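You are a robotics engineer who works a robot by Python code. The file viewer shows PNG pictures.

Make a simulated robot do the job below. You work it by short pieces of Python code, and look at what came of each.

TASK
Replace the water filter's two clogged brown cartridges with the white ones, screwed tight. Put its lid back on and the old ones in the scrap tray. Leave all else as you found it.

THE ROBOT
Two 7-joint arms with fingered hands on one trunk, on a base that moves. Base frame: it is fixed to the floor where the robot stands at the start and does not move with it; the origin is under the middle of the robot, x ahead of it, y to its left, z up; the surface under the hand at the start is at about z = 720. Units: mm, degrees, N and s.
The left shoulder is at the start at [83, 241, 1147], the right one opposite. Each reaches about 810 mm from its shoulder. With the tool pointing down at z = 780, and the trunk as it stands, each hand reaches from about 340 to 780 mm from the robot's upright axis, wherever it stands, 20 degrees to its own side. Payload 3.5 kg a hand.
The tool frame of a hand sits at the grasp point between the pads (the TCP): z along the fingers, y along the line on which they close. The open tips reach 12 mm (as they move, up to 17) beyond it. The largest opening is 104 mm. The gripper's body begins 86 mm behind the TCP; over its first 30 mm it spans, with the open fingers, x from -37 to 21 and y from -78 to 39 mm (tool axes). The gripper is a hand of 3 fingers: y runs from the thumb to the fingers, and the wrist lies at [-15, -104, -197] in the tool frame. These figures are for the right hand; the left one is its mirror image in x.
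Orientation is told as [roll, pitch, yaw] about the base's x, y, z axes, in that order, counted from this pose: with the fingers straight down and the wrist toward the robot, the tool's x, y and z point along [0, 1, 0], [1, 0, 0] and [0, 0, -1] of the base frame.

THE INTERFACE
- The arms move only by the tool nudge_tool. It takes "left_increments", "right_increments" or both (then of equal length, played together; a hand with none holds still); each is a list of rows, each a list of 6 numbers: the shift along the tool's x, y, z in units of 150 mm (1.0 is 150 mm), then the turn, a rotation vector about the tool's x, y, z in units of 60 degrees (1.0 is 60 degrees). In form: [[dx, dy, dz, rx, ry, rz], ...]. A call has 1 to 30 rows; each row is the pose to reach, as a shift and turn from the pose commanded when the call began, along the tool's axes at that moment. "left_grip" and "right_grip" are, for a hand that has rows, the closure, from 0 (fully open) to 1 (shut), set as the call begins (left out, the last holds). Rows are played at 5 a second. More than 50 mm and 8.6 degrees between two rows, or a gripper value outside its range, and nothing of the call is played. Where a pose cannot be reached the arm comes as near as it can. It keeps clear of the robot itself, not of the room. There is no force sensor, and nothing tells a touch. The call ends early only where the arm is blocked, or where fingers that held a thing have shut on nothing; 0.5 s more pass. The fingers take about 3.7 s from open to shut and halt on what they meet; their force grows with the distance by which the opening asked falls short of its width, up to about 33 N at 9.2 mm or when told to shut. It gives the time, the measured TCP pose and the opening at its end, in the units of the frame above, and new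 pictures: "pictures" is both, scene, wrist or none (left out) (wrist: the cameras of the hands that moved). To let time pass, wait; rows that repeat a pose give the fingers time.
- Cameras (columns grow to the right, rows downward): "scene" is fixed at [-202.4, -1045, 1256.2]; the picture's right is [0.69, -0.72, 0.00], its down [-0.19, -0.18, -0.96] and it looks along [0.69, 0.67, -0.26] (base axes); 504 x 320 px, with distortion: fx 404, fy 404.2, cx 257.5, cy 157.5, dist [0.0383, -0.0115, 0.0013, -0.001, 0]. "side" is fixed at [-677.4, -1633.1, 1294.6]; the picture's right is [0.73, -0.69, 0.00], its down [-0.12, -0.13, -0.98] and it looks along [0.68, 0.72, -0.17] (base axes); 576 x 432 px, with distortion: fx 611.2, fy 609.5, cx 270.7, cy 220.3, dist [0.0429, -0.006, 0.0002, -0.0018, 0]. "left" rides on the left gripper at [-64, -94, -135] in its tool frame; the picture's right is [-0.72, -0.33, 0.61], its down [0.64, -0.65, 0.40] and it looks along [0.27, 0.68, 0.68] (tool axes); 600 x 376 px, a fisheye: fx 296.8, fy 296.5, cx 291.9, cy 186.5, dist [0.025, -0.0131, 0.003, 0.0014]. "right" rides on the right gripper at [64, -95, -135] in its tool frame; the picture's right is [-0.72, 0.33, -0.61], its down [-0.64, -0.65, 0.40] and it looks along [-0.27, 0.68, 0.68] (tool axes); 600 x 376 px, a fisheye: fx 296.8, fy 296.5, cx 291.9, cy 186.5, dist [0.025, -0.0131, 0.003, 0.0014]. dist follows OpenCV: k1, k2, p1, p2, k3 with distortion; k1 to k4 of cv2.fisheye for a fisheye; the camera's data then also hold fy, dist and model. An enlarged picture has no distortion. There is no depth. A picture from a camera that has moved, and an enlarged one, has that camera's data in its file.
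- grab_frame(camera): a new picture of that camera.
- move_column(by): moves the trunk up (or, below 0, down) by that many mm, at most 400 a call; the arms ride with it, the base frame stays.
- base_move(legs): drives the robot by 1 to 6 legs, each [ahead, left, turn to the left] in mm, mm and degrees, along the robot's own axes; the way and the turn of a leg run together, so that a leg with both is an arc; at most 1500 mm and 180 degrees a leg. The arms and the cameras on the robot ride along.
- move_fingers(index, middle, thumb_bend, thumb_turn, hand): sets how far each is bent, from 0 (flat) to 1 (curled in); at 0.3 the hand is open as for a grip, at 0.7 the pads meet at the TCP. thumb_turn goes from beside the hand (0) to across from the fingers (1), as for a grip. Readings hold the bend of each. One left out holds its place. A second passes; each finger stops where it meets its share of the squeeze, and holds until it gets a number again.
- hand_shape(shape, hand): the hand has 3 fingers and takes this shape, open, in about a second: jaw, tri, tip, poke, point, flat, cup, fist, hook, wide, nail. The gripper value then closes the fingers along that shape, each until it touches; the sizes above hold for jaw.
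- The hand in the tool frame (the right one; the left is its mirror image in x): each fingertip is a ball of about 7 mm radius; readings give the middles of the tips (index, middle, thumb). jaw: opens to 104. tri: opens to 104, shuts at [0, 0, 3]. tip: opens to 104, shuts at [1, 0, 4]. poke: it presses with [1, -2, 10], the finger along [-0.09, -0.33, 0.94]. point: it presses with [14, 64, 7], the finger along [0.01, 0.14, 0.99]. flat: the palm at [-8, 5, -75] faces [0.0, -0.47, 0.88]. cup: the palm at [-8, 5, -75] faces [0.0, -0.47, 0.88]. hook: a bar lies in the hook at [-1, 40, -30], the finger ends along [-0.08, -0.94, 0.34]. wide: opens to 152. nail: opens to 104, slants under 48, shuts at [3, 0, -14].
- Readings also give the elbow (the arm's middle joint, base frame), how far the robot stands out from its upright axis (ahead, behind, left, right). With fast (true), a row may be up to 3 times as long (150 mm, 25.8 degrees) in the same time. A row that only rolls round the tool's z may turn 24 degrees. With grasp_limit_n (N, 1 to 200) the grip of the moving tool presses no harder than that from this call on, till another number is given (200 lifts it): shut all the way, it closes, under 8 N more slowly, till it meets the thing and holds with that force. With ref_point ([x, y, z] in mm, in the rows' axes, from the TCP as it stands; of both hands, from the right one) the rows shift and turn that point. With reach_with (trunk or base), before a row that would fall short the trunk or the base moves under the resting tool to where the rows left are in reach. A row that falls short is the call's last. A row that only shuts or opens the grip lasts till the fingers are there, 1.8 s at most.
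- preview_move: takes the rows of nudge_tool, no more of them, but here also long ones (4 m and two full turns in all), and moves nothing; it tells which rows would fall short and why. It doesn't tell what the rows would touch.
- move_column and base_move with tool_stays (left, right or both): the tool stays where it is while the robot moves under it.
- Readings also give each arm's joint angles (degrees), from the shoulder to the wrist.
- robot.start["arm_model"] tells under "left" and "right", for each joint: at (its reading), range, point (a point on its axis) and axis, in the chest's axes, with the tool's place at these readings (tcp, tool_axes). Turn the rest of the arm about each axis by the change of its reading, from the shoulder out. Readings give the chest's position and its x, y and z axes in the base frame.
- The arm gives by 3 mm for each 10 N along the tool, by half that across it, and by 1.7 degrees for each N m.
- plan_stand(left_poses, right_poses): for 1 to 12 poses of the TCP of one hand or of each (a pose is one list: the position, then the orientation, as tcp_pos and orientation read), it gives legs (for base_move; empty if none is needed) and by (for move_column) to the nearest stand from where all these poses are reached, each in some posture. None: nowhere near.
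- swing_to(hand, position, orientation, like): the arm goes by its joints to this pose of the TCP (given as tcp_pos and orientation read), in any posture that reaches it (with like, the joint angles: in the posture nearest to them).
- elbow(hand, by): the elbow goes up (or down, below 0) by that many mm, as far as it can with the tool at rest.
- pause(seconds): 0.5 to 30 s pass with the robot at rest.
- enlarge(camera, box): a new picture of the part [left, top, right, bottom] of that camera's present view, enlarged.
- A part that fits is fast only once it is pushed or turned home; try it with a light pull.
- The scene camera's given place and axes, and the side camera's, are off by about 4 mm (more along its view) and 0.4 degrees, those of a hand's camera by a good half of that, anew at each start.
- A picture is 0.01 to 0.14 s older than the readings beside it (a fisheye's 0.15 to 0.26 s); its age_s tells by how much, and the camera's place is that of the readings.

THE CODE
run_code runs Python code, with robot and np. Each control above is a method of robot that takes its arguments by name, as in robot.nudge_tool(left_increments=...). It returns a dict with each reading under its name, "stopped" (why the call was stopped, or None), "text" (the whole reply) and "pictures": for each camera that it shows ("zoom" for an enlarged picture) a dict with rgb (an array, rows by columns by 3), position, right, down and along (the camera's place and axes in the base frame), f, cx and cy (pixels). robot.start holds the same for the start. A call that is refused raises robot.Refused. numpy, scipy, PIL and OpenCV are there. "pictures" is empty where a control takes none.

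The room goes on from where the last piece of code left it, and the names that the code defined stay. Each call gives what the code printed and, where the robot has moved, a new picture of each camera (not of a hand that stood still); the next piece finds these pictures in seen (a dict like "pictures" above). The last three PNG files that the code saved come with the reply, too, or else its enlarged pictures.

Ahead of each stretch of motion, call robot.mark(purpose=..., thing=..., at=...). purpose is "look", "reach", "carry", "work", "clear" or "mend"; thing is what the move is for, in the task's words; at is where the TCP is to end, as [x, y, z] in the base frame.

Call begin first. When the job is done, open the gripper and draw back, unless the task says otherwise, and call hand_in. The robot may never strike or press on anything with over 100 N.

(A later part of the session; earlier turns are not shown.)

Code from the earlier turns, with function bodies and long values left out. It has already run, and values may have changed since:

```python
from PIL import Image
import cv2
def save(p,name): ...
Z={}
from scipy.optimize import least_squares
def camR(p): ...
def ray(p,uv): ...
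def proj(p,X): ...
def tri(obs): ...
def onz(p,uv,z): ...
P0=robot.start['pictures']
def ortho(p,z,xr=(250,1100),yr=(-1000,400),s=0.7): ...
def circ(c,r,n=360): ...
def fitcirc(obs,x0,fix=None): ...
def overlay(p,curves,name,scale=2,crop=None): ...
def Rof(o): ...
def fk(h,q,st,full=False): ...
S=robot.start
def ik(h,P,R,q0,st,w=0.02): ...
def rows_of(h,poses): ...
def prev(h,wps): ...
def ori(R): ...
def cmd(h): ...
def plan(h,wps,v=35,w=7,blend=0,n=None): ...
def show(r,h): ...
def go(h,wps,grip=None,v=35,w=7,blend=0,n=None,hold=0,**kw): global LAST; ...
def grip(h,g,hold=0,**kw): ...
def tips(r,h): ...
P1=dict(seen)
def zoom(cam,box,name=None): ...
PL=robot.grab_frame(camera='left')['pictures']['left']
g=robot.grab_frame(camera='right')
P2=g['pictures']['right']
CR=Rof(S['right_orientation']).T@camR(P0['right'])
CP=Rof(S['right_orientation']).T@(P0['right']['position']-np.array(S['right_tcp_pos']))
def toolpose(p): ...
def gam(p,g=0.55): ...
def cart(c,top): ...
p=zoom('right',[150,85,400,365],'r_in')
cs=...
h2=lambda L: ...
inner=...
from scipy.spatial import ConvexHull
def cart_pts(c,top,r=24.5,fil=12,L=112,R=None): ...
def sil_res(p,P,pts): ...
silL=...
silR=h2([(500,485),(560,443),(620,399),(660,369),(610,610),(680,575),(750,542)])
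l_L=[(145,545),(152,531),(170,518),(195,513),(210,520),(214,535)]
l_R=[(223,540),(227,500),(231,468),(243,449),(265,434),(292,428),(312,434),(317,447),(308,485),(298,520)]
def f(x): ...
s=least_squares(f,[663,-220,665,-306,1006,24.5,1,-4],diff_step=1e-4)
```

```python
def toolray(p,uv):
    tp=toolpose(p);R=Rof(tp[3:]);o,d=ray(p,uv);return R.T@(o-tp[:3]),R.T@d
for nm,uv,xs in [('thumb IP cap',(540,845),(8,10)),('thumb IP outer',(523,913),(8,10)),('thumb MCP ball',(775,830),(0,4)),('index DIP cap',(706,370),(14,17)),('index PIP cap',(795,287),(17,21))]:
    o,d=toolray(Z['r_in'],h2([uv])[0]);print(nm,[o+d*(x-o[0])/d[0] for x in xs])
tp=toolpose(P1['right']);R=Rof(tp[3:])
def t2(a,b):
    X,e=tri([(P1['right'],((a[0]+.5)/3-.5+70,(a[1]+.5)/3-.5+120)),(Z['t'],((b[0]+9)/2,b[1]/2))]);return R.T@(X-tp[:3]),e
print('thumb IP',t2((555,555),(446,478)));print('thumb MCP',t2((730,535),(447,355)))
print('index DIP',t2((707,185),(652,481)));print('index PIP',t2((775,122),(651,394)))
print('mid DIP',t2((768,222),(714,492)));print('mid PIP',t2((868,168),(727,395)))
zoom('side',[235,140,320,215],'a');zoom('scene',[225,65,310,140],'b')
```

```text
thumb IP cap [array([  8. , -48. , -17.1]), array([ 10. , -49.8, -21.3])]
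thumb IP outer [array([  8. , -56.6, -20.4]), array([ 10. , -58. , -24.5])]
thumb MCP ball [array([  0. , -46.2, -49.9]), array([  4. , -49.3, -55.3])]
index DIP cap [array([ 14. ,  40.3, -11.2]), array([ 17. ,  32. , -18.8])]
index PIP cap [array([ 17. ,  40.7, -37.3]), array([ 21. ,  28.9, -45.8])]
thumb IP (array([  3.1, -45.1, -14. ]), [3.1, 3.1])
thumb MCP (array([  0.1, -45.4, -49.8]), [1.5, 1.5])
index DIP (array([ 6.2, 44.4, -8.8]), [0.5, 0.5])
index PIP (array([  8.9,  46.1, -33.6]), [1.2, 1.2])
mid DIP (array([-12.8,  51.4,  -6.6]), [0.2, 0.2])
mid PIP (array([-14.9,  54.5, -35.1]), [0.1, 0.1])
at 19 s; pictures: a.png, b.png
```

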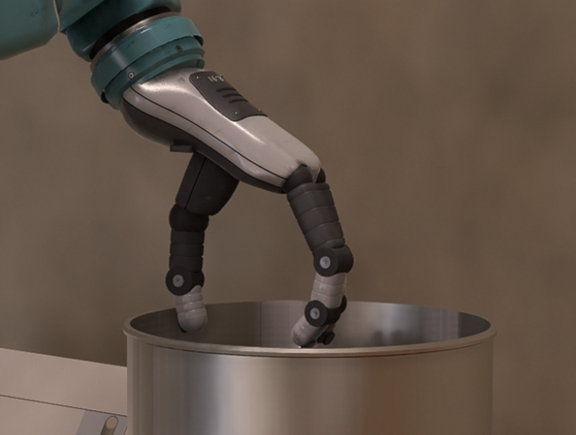

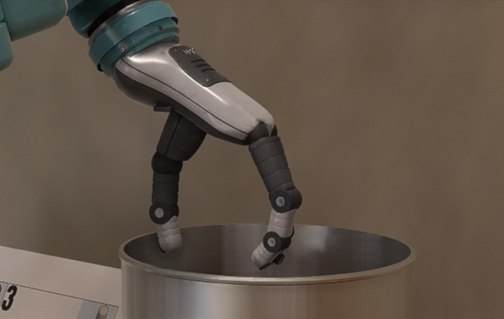

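```python
PIV=np.array([-2,-0.7,0])
def at(c,z,yaw,piv=None):
    piv=PIV if piv is None else np.array(piv,float)
    p=np.array([c[0],c[1],z])-Rof([0,0,yaw])@piv;return list(p)+[0,0,yaw]
CL=np.array([661.5,-218.7]);CRt=np.array([664.3,-307.])
def snap(h='right'): return robot.grab_frame(camera=h)['pictures'][h]
r=go('right',[at(CL,1018,-70),at(CL,994,-70)],grip=0.43,v=10)
p=zoom('right',[150,85,400,365]);save(gam(p),'a.png');print(toolpose(p));PB0=p
r=grip('right',1.0,grasp_limit_n=200)
p=zoom('right',[150,85,400,365]);save(gam(p),'b.png');print(toolpose(p));PB1=p
print(tips(r,'right'))
F0=zoom('side',[235,175,330,310],'c')
```

```text
right t 20.3 stop None | cmd [ 663.6 -218.7  994.     0.     0.   -70. ] | pos [664.2, -218.2, 993.6] [-0.1, 0.3, -69.9] open 59.8 tips [[6.4, 36.6, 4.1], [-11.2, 36.2, 4.2], [0.6, -37.8, 2.6]] q [109.1, 12.9, -100.2, 53.0, -113.2, 100.4, -73.8]
[ 662.9 -217.7  993.8    0.1    0.1  -70.1]
right t 21.9 stop None | cmd [ 663.6 -218.7  994.     0.     0.   -70. ] | pos [664.6, -218.2, 993.5] [0.0, 0.3, -69.9] open 37.0 tips [[6.3, 26.8, 4.5], [-12.4, 27.9, 4.1], [0.5, -28.2, 3.2]] q [109.1, 12.8, -100.2, 52.9, -113.3, 100.3, -73.8]
[ 663.3 -217.7  993.7    0.1    0.1  -70.1]
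[[ 679.7 -241.2  988.9]
 [ 662.5 -248.6  989.3]
 [ 655.4 -191.5  990.4]]
at 22 s; pictures: scene, right, side, a.png, b.png, c.png
```

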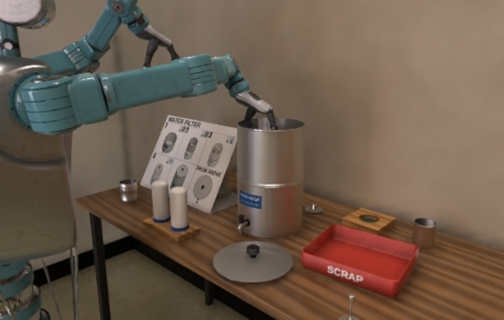

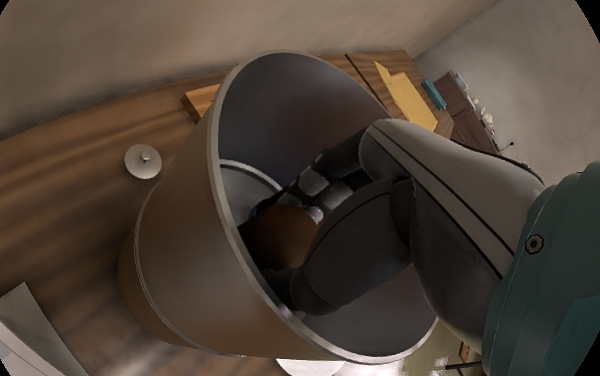

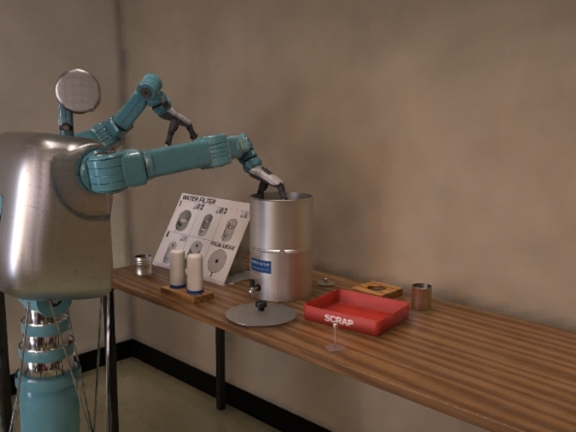

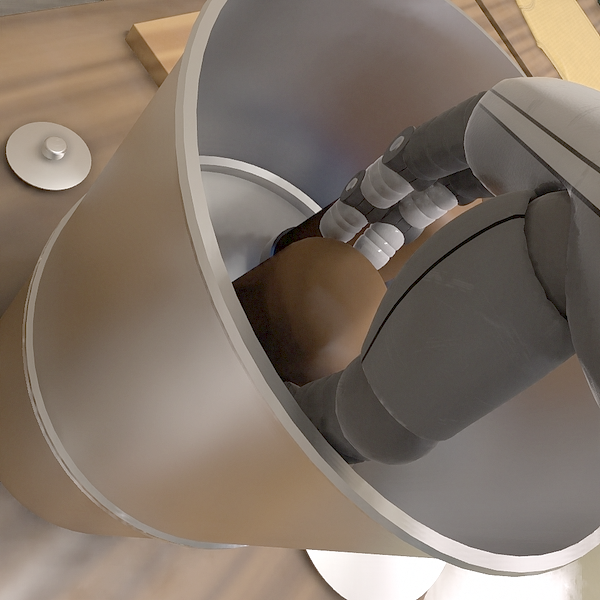

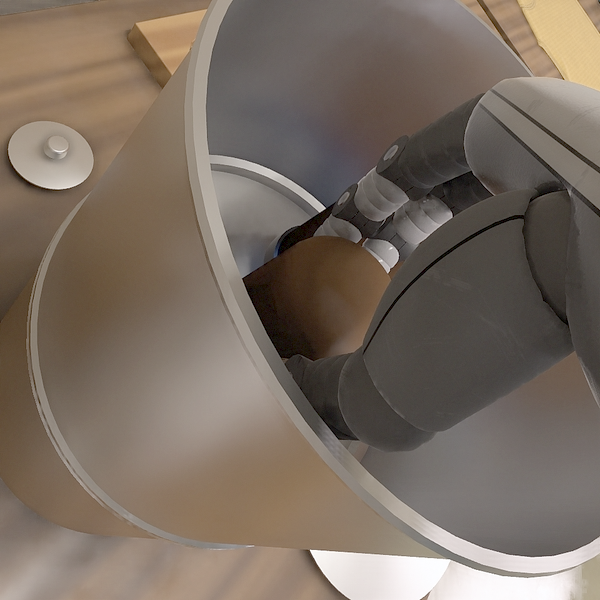

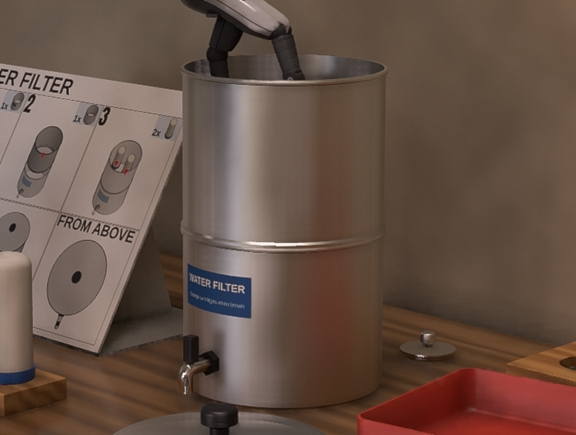

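```python
def turn(c,z0,z1,y0,y1,w=7,piv=None,**kw):
    n=max(2,int(abs(y1-y0)/5))
    return go('right',[at(c,z0+(z1-z0)*s,y0+(y1-y0)*s,piv) for s in np.linspace(0,1,n+1)[1:]],w=w,**kw)
def montage(ims,name,h=None):
    h=h or max(i.shape[0] for i in ims)
    Image.fromarray(np.hstack([cv2.resize(i,(int(i.shape[1]*h/i.shape[0]),h),interpolation=cv2.INTER_CUBIC) for i in ims])).save(name)
LB=[480,5,560,75]
L0=zoom('left',LB)
robot.mark(purpose='work',thing='left brown cartridge',at=at(CL,995,25)[:3])
r=turn(CL,994,994.3,-70,-50,w=4)
L1=zoom('left',LB);F1=zoom('side',[235,175,330,310]);p=zoom('right',[150,85,400,365]);print(toolpose(p))
montage([gam(L0)['rgb'],gam(L1)['rgb']],'a.png');montage([F0['rgb'],F1['rgb']],'b.png');montage([gam(PB1)['rgb'],gam(p)['rgb']],'c.png')
```

```text
right t 23.8 stop None | cmd [ 663.5 -218.   994.3    0.     0.   -50. ] | pos [663.9, -217.4, 993.4] [0.0, 0.0, -50.3] open 35.6 tips [[4.8, 26.1, 4.2], [-11.7, 27.6, 4.2], [1.9, -27.5, 3.1]] q [110.5, 21.5, -100.3, 68.0, -115.4, 91.7, -84.2]
[ 664.1 -217.4  993.3   -0.1   -0.   -50.5]
at 24 s; pictures: scene, right, side, a.png, b.png, c.png
```

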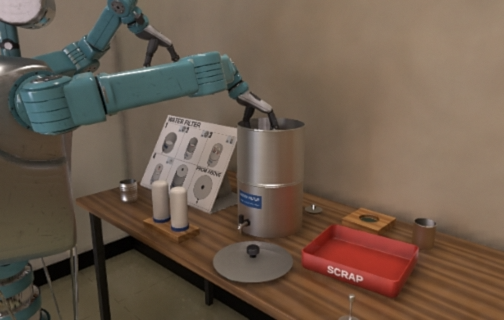

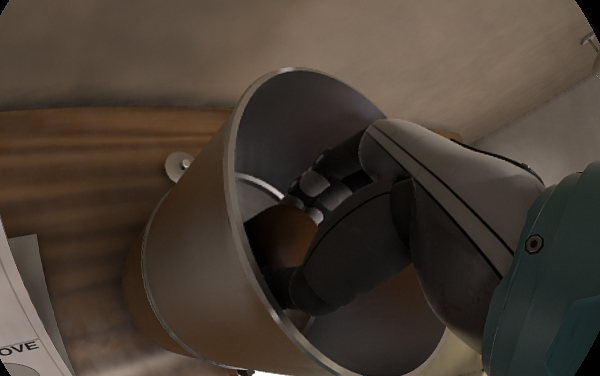

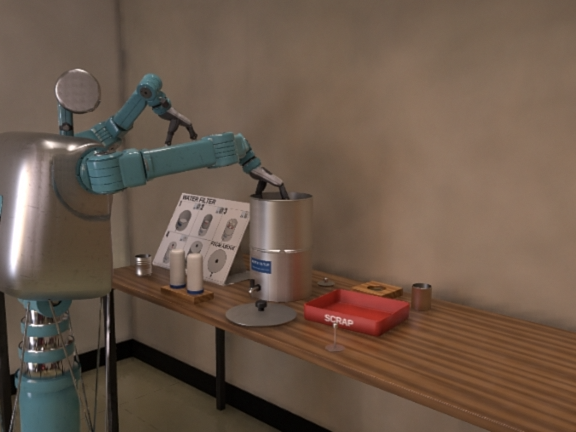

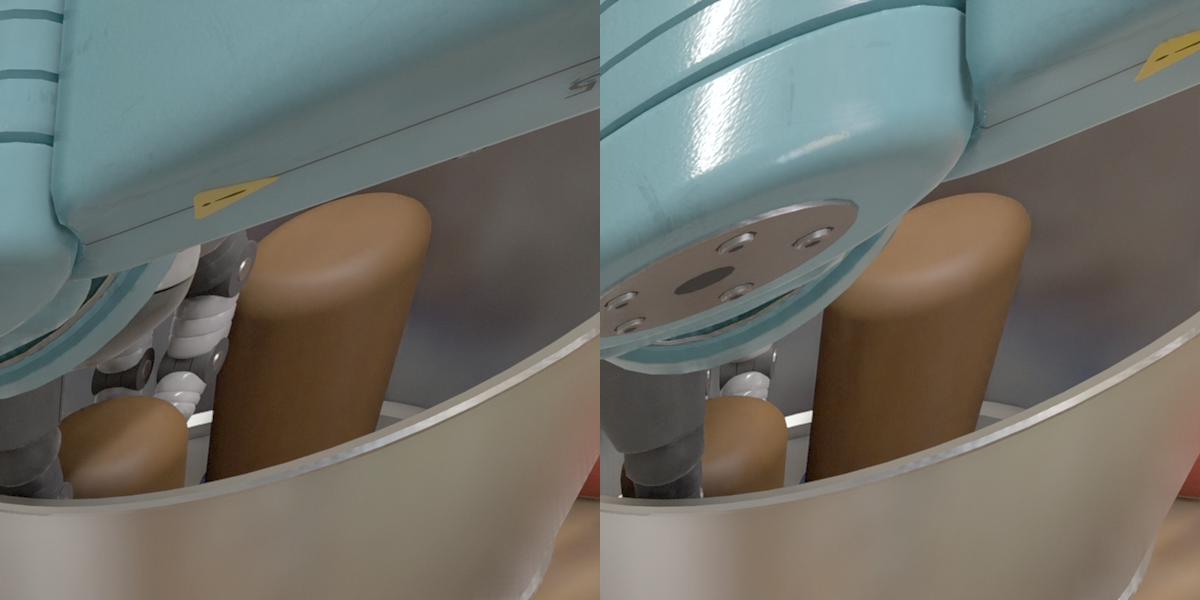

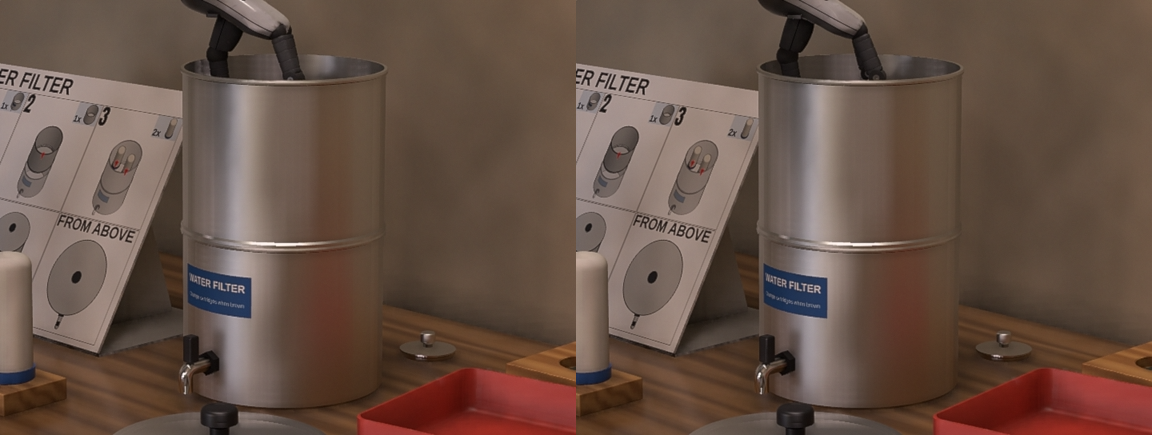

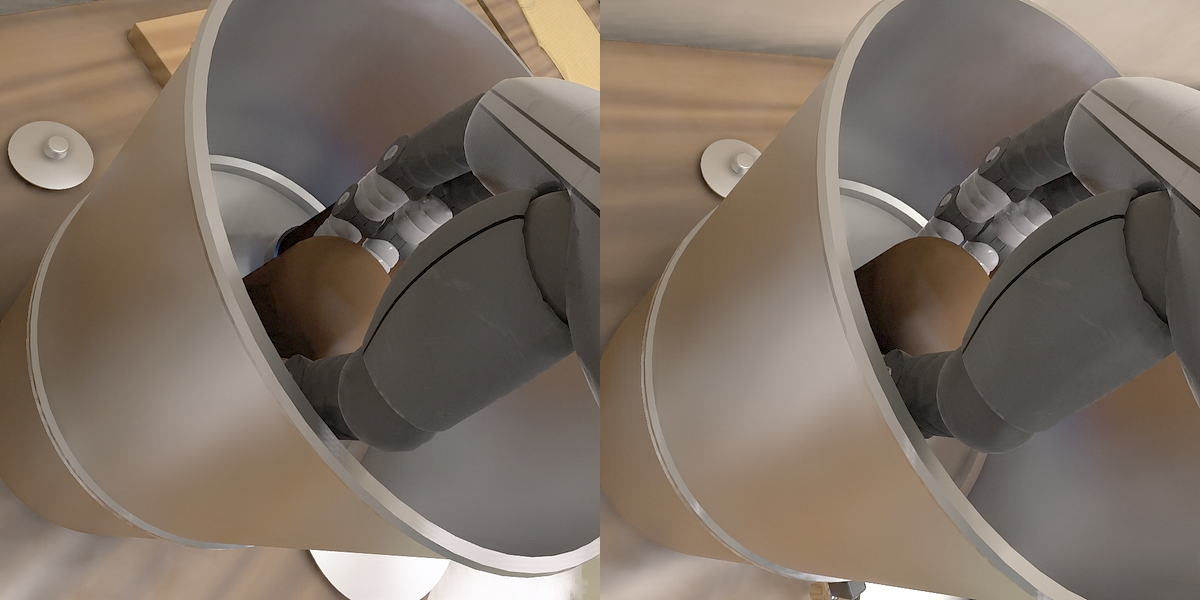

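```python
PB2=p
r=turn(CL,994.3,995.5,-50,27,w=7.5)
L2=zoom('left',LB);F1=zoom('side',[235,175,330,310]);p=zoom('right',[150,85,400,365]);print(toolpose(p));PB3=p
print([l for l in r['text'].split('\n') if 'allow' in l])
montage([gam(L0)['rgb'],gam(L2)['rgb']],'a.png');montage([gam(PB2)['rgb'],gam(p)['rgb']],'c.png')
```

```text
right t 26.8 stop None | cmd [ 661.2 -216.6  995.5    0.     0.    27. ] | pos [661.4, -217.0, 995.4] [-0.2, 0.1, 26.8] open 36.8 tips [[6.2, 26.5, 4.1], [-12.0, 27.0, 3.4], [1.3, -28.1, 3.0]] q [105.5, 40.1, -90.7, 75.2, -92.8, 57.3, -170.2]
[ 660.5 -216.6  994.4   -0.2    0.    26.7]
["right joints allow a turn about the tool's z of: [110.0, 0.0]"]
at 27 s; pictures: scene, right, side, a.png, c.png
```

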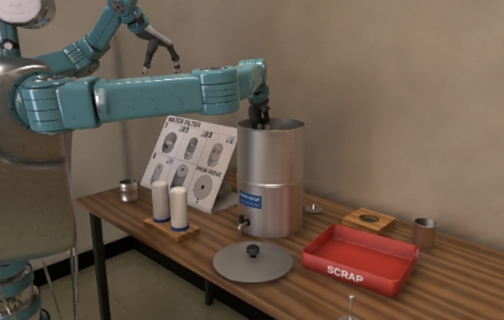

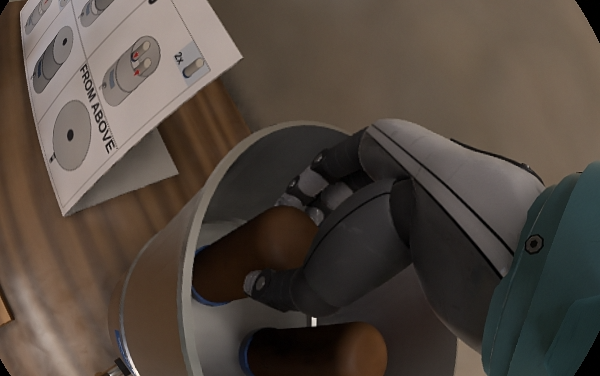

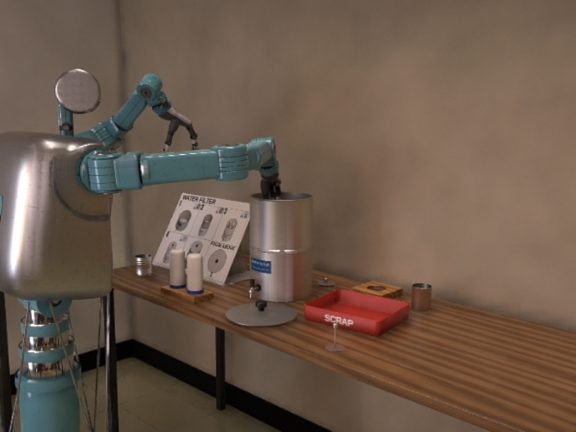

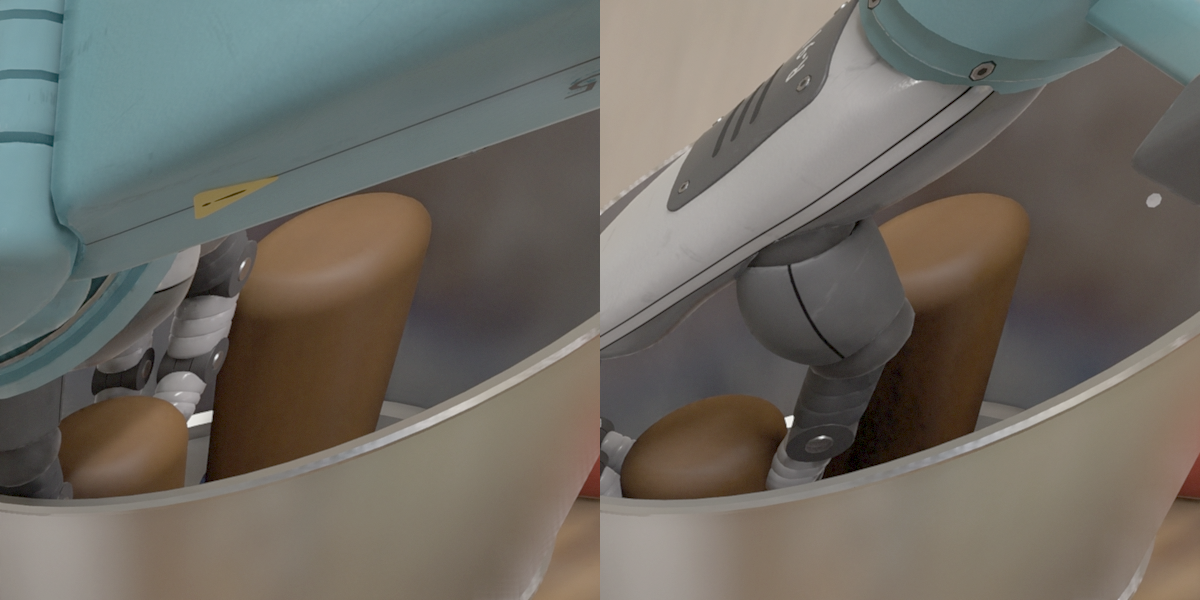

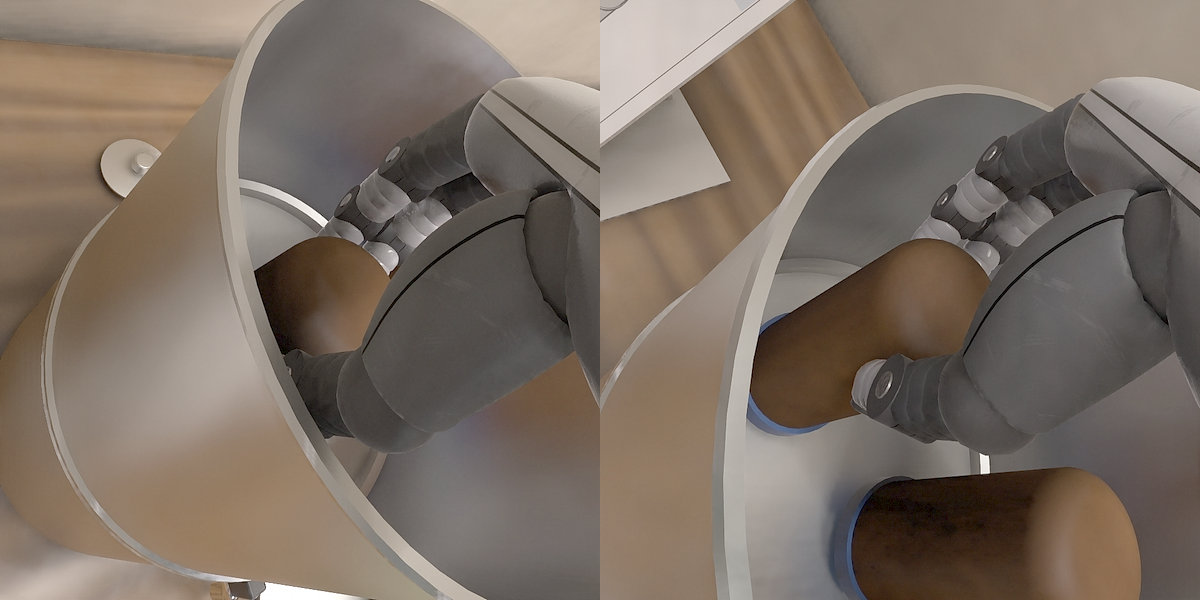

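```python
def topedge(p,c0,c1,r0,r1):
    im=cv2.GaussianBlur(p['rgb'].astype(float),(0,0),1.0);m=(im[...,0]-im[...,2])/(im.sum(2)+1)
    col=m[r0:r1,c0:c1].mean(1);th=(col[:4].mean()+col[-4:].mean())/2;i=np.argmax(col>th);return round(r0+i-1+(th-col[i-1])/(col[i]-col[i-1]),2)
print([topedge(x,125,145,385,410) for x in (L0,L1,L2)],[topedge(x,375,395,186,205) for x in (L0,L1,L2)])
r=grip('right',0.44)
PO1=zoom('right',[150,85,400,365]);PO1f=snap();LO1=zoom('left',LB);print(topedge(LO1,125,145,380,410))
r=turn(CL,995.5,995,27,-70,w=8)
r=grip('right',1.0)
r=turn(CL,995,997,-70,27,w=7.5)
L3=zoom('left',LB);p=zoom('right',[150,85,400,365]);print(toolpose(p));PB4=p;print(topedge(L3,125,145,378,410))
montage([gam(L2)['rgb'],gam(L3)['rgb']],'a.png');montage([gam(PB3)['rgb'],gam(p)['rgb']],'c.png')
print(proj(L3,[[661,-218,1006],[661,-218,1007]]))
```

```text
[np.float64(395.9), np.float64(395.65), np.float64(394.34)] [np.float64(190.63), np.float64(191.16), np.float64(191.88)]
right t 28.0 stop None | cmd [ 661.2 -216.6  995.5    0.     0.    27. ] | pos [661.2, -216.0, 995.1] [-0.3, 0.0, 26.8] open 58.4 tips [[6.7, 36.4, 3.9], [-10.1, 36.2, 4.2], [-0.4, -37.8, 2.8]] q [105.5, 40.1, -90.7, 75.3, -92.9, 57.3, -170.0]
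393.62
right t 31.1 stop None | cmd [ 663.6 -218.7  995.     0.     0.   -70. ] | pos [661.5, -218.2, 993.3] [0.0, 0.2, -69.9] open 58.7 tips [[6.7, 36.4, 3.9], [-10.1, 36.2, 4.2], [-0.4, -37.8, 2.8]] q [109.6, 13.2, -100.7, 53.9, -112.5, 100.4, -73.3]
right t 32.7 stop None | cmd [ 663.6 -218.7  995.     0.     0.   -70. ] | pos [661.5, -218.5, 993.1] [0.0, 0.1, -69.6] open 36.2 tips [[6.3, 27.0, 3.4], [-10.8, 27.0, 4.7], [0.4, -27.7, 3.1]] q [109.6, 13.2, -100.8, 54.0, -112.7, 100.3, -73.4]
right t 35.9 stop None | cmd [ 661.2 -216.6  997.     0.     0.    27. ] | pos [663.3, -217.1, 994.3] [0.1, 0.2, 27.0] open 34.8 tips [[6.3, 27.0, 3.4], [-10.8, 27.0, 4.7], [0.5, -28.7, 3.9]] q [105.9, 40.1, -91.0, 74.8, -92.1, 57.2, -170.7]
[ 661.5 -216.9  994.9   -0.1    0.1   26.9]
394.4
[[ 97.4 445.4]
 [ 97.4 443.3]]
at 36 s; pictures: scene, side, a.png, c.png
```

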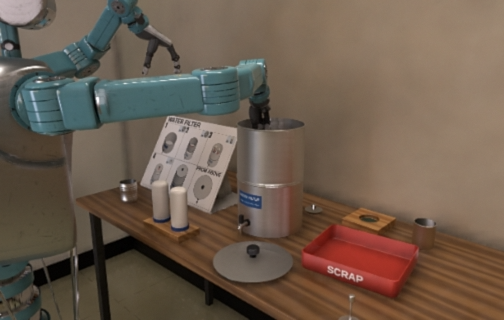

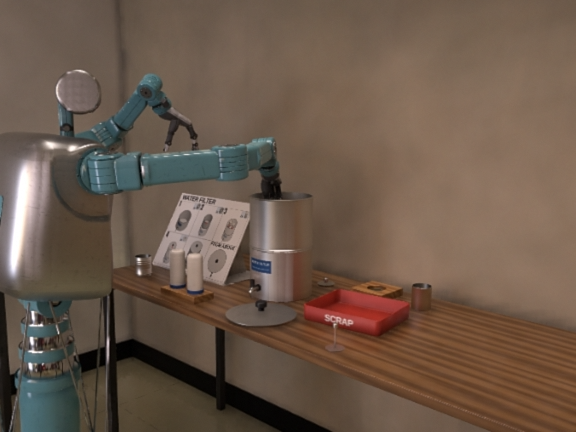

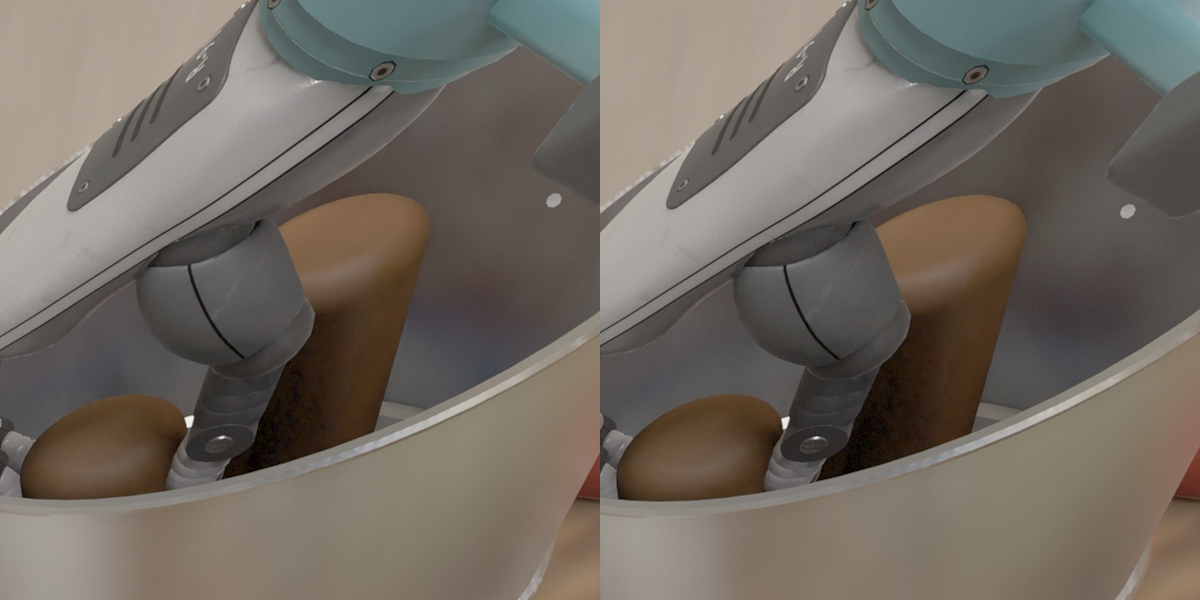

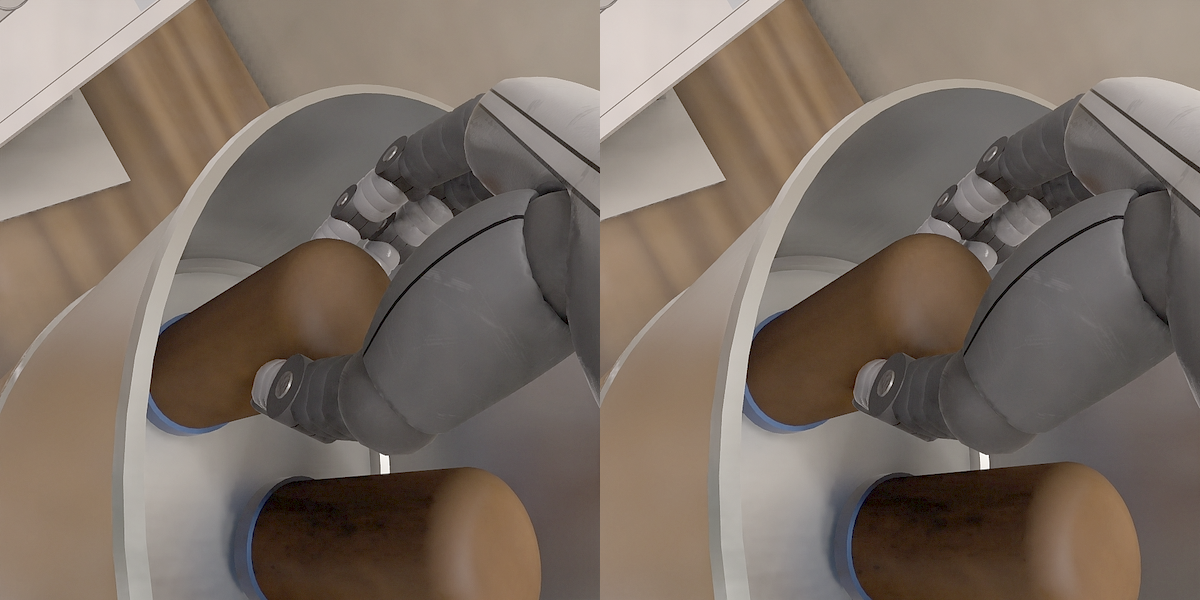

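```python
def shift(a,b,box,m=14):
    x0,y0,x1,y1=box;A=cv2.cvtColor(a['rgb'],cv2.COLOR_RGB2GRAY).astype(np.float32);B=cv2.cvtColor(b['rgb'],cv2.COLOR_RGB2GRAY).astype(np.float32)
    A=cv2.GaussianBlur(A,(0,0),.8)-cv2.GaussianBlur(A,(0,0),5);B=cv2.GaussianBlur(B,(0,0),.8)-cv2.GaussianBlur(B,(0,0),5)
    R=cv2.matchTemplate(B[y0-m:y1+m,x0-m:x1+m],A[y0:y1,x0:x1],cv2.TM_CCOEFF_NORMED);j,i=np.unravel_index(R.argmax(),R.shape)
    j=min(max(j,1),2*m-1);i=min(max(i,1),2*m-1)
    sub=lambda l,c,r:(l-r)/(2*(l-2*c+r))
    return np.array([i-m+sub(*R[j,i-1:i+2]),j-m+sub(*R[j-1:j+2,i]),R[j,i]*10])
def tank():
    F=zoom('side',[235,175,330,310])
    print('tank px(~mm): rimR',shift(F0,F,(360,58,395,90)),'rimL',shift(F0,F,(176,62,196,90)),'bead',shift(F0,F,(365,228,392,250)),'label',shift(F0,F,(186,262,256,322)),'tap',shift(F0,F,(175,333,222,395)));return F
tank()
r=grip('right',0.44);tank()
LO2=zoom('left',LB);print(topedge(LO2,122,142,378,410),topedge(LO2,375,395,186,208),shift(L0,LO2,(370,180,440,260)))
```

```text
tank px(~mm): rimR [-0.4 -0.1  9.5] rimL [-0.1 -0.1  8.7] bead [-0.1 -0.   9.4] label [ 0.  -0.   9.9] tap [-0.   0.1  9.7]
right t 37.0 stop None | cmd [ 661.2 -216.6  997.     0.     0.    27. ] | pos [661.8, -215.9, 996.0] [0.1, 0.1, 27.0] open 59.5 tips [[5.8, 36.8, 3.7], [-11.3, 37.3, 4.2], [0.2, -38.4, 3.5]] q [106.1, 40.0, -90.9, 75.0, -92.1, 57.3, -170.5]
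tank px(~mm): rimR [-0.3 -0.2  9.7] rimL [-0.2 -0.1  9.4] bead [-0.1 -0.   9.7] label [ 0. -0. 10.] tap [-0.1  0.   9.8]
393.46 193.91 [-6.2  2.1  7.9]
at 37 s; pictures: scene, right, side, 078_zoom.png, 080_zoom.png, 081_zoom.png
```

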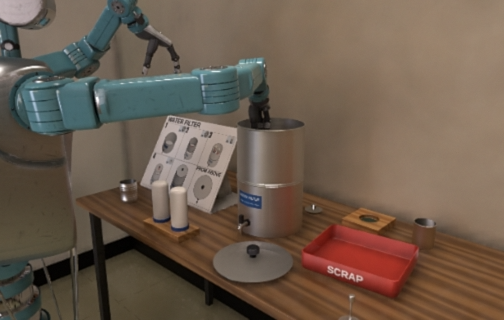

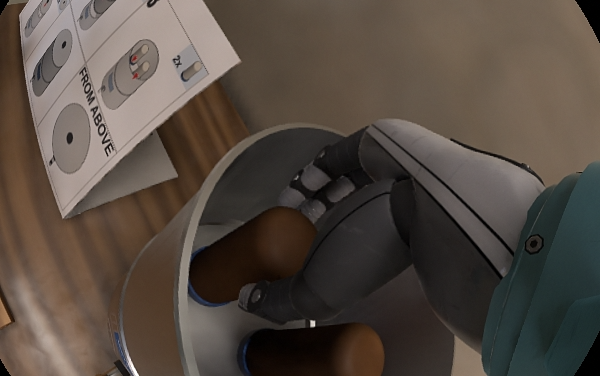

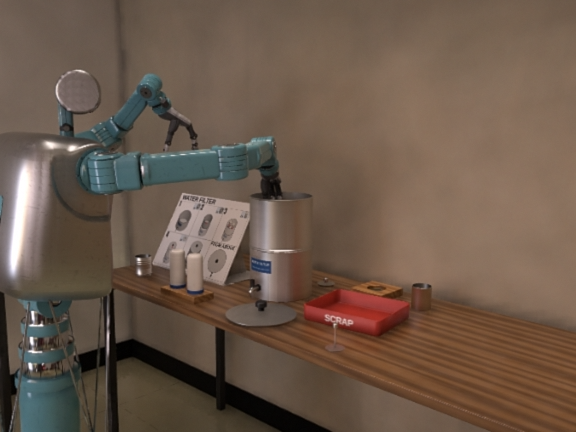

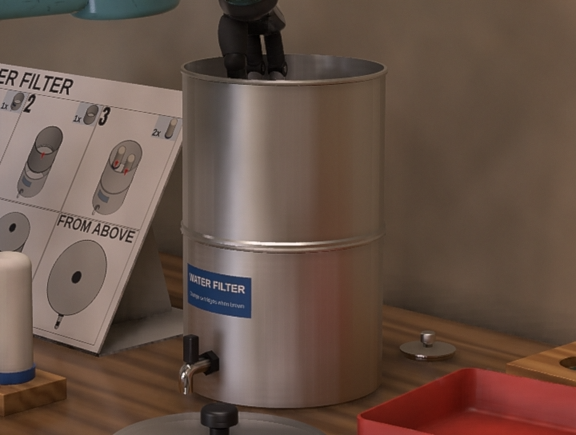

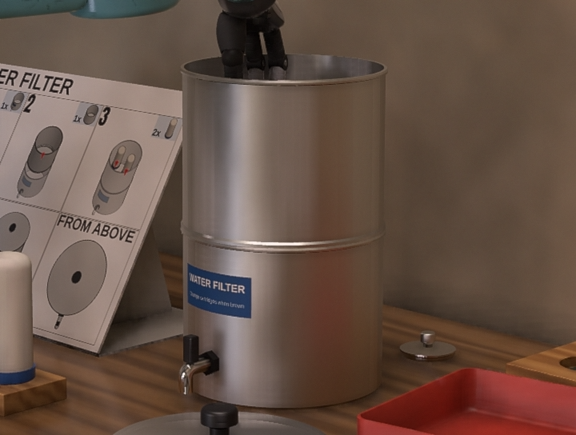

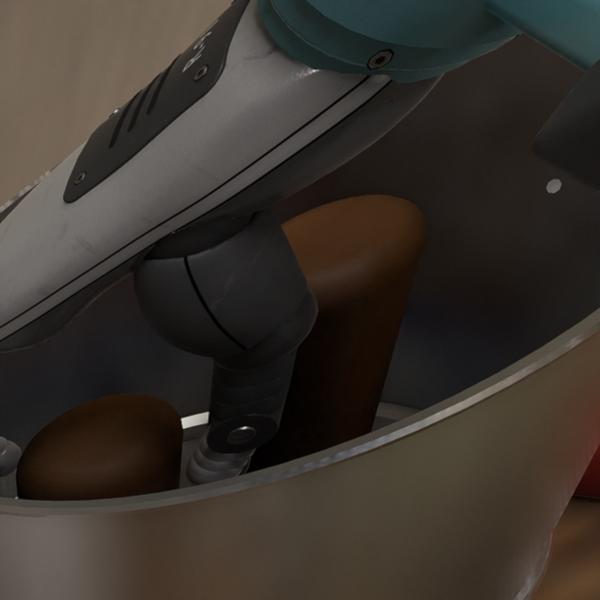

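```python
r=turn(CL,997,996,27,-70,w=8)
r=grip('right',1.0)
r=turn(CL,996,999,-70,27,w=7.5)
L4=zoom('left',LB);p=zoom('right',[150,85,400,365]);print(toolpose(p));PB5=p;print(topedge(L4,122,142,375,410),topedge(L4,372,392,184,208))
tank()
montage([gam(L3)['rgb'],gam(L4)['rgb']],'a.png');montage([gam(PB4)['rgb'],gam(p)['rgb']],'c.png')
```

```text
right t 40.1 stop None | cmd [ 663.6 -218.7  996.     0.     0.   -70. ] | pos [663.4, -219.2, 995.1] [0.2, 0.1, -69.8] open 59.0 tips [[5.8, 36.8, 3.7], [-11.3, 37.3, 4.2], [0.2, -38.4, 3.5]] q [110.3, 13.2, -101.3, 53.9, -112.1, 100.3, -73.3]
right t 41.7 stop None | cmd [ 663.6 -218.7  996.     0.     0.   -70. ] | pos [663.5, -219.0, 994.6] [0.2, -0.1, -69.6] open 34.6 tips [[7.2, 27.4, 4.1], [-11.2, 25.6, 4.3], [0.6, -28.1, 3.4]] q [110.3, 13.2, -101.3, 54.1, -112.2, 100.2, -73.4]
right t 44.7 stop None | cmd [ 661.2 -216.6  999.     0.     0.    27. ] | pos [661.7, -216.8, 996.8] [-0.2, 0.1, 27.0] open 34.2 tips [[7.2, 26.3, 3.9], [-11.2, 25.6, 4.3], [0.6, -28.1, 3.4]] q [107.1, 40.1, -92.9, 75.2, -91.3, 56.4, -170.3]
[ 661.1 -217.2  996.8   -0.2    0.    26.8]
394.69 196.17
tank px(~mm): rimR [-1.5 -0.2  9.3] rimL [-1.5 -0.2  9.2] bead [-1.2  0.8  7.6] label [-0. -0. 10.] tap [0.  0.  9.9]
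at 45 s; pictures: scene, right, side, a.png, c.png
```

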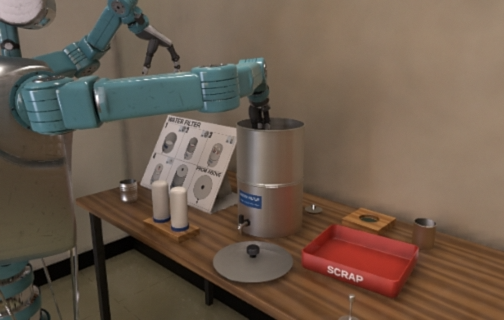

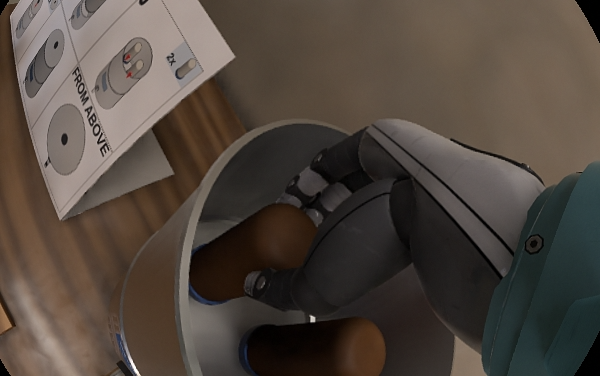

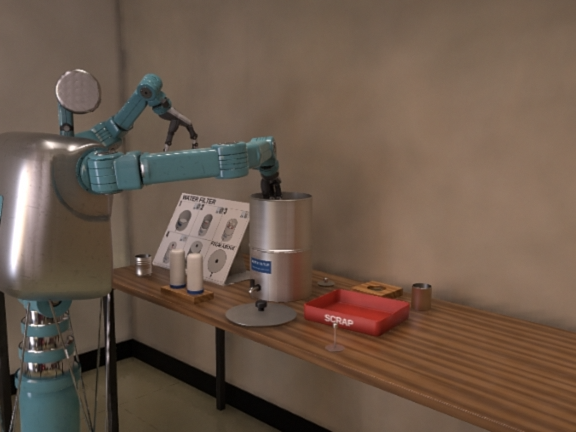

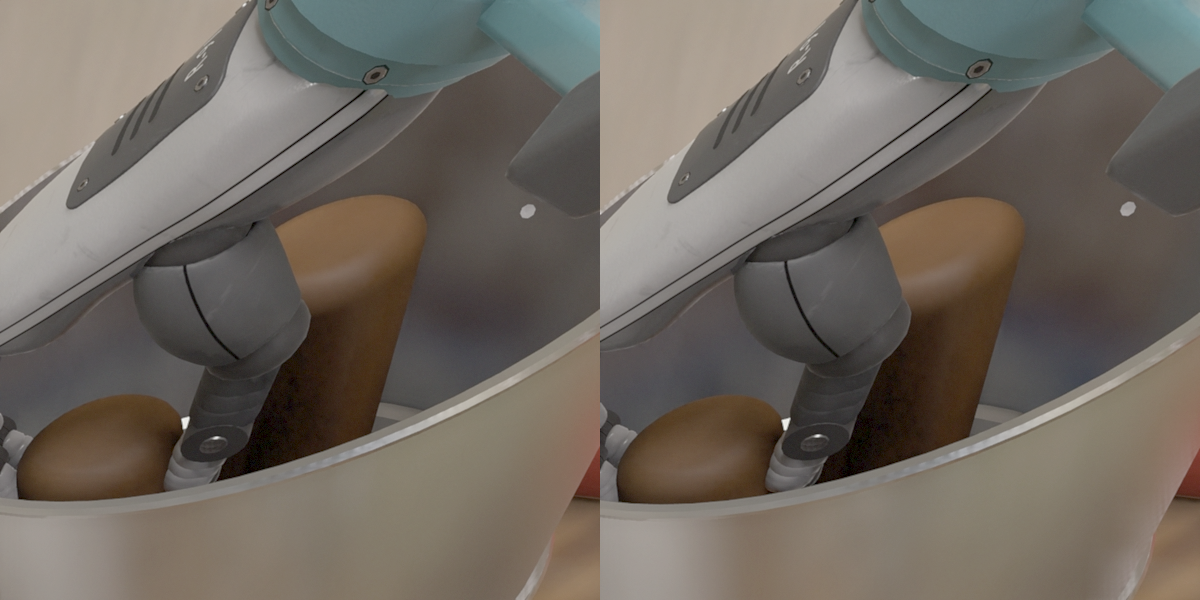

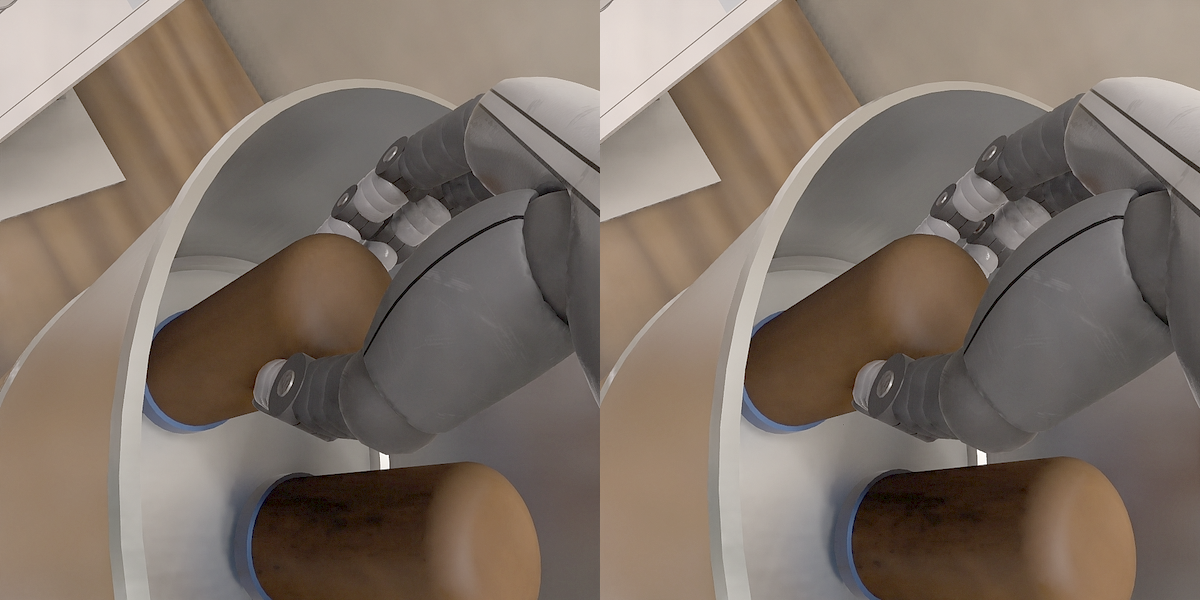

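```python
r=grip('right',0.44);tank()
r=turn(CL,999,997,27,-70,w=8)
r=grip('right',1.0)
r=go('right',[at(CL,997+1.0*s+2.5*max(0,(s-.8)/.2),-70+97*s) for s in np.linspace(0,1,21)[1:]],w=7.5)
L5=zoom('left',LB);p=zoom('right',[150,85,400,365]);print(toolpose(p));PB6=p;print(topedge(L5,122,142,372,410),topedge(L5,372,392,184,210))
tank()
montage([gam(L4)['rgb'],gam(L5)['rgb']],'a.png');montage([gam(PB5)['rgb'],gam(p)['rgb']],'c.png')
```

```text
right t 45.9 stop None | cmd [ 661.2 -216.6  999.     0.     0.    27. ] | pos [661.3, -215.4, 999.0] [-0.3, -0.1, 26.9] open 57.7 tips [[6.3, 36.2, 3.9], [-11.1, 35.9, 4.4], [-0.1, -38.1, 2.9]] q [107.3, 40.1, -92.8, 75.3, -91.3, 56.5, -170.1]
tank px(~mm): rimR [-1.5 -0.   9.3] rimL [-1.5 -0.1  9.1] bead [-1.2  0.8  7.6] label [-0. -0. 10.] tap [0.  0.  9.9]
right t 49.1 stop None | cmd [ 663.6 -218.7  997.     0.     0.   -70. ] | pos [662.6, -217.6, 996.2] [0.1, 0.3, -69.9] open 58.1 tips [[6.3, 36.2, 3.9], [-11.1, 35.9, 4.4], [1.5, -37.1, 3.3]] q [110.1, 12.9, -101.4, 53.1, -111.7, 100.0, -73.6]
right t 50.6 stop None | cmd [ 663.6 -218.7  997.     0.     0.   -70. ] | pos [662.1, -217.4, 995.9] [0.1, 0.3, -69.8] open 34.3 tips [[6.4, 26.2, 3.7], [-11.3, 26.1, 3.4], [0.9, -28.7, 3.6]] q [110.1, 13.0, -101.5, 53.4, -111.7, 100.1, -73.5]
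right t 53.8 stop None | cmd [ 661.2 -216.6 1000.5    0.     0.    27. ] | pos [661.7, -215.3, 996.9] [-0.2, 0.1, 26.9] open 33.3 tips [[6.4, 26.2, 3.7], [-10.9, 26.8, 4.7], [-0.3, -29.0, 2.8]] q [108.1, 40.0, -93.9, 75.2, -90.5, 56.2, -170.2]
[ 661.9 -215.4  997.8   -0.2    0.1   26.9]
392.61 196.04
tank px(~mm): rimR [-1.5 -0.   9.4] rimL [-1.5 -0.1  9. ] bead [-1.1  0.8  7.6] label [-0. -0. 10.] tap [0.  0.  9.9]
at 54 s; pictures: scene, side, a.png, c.png
```

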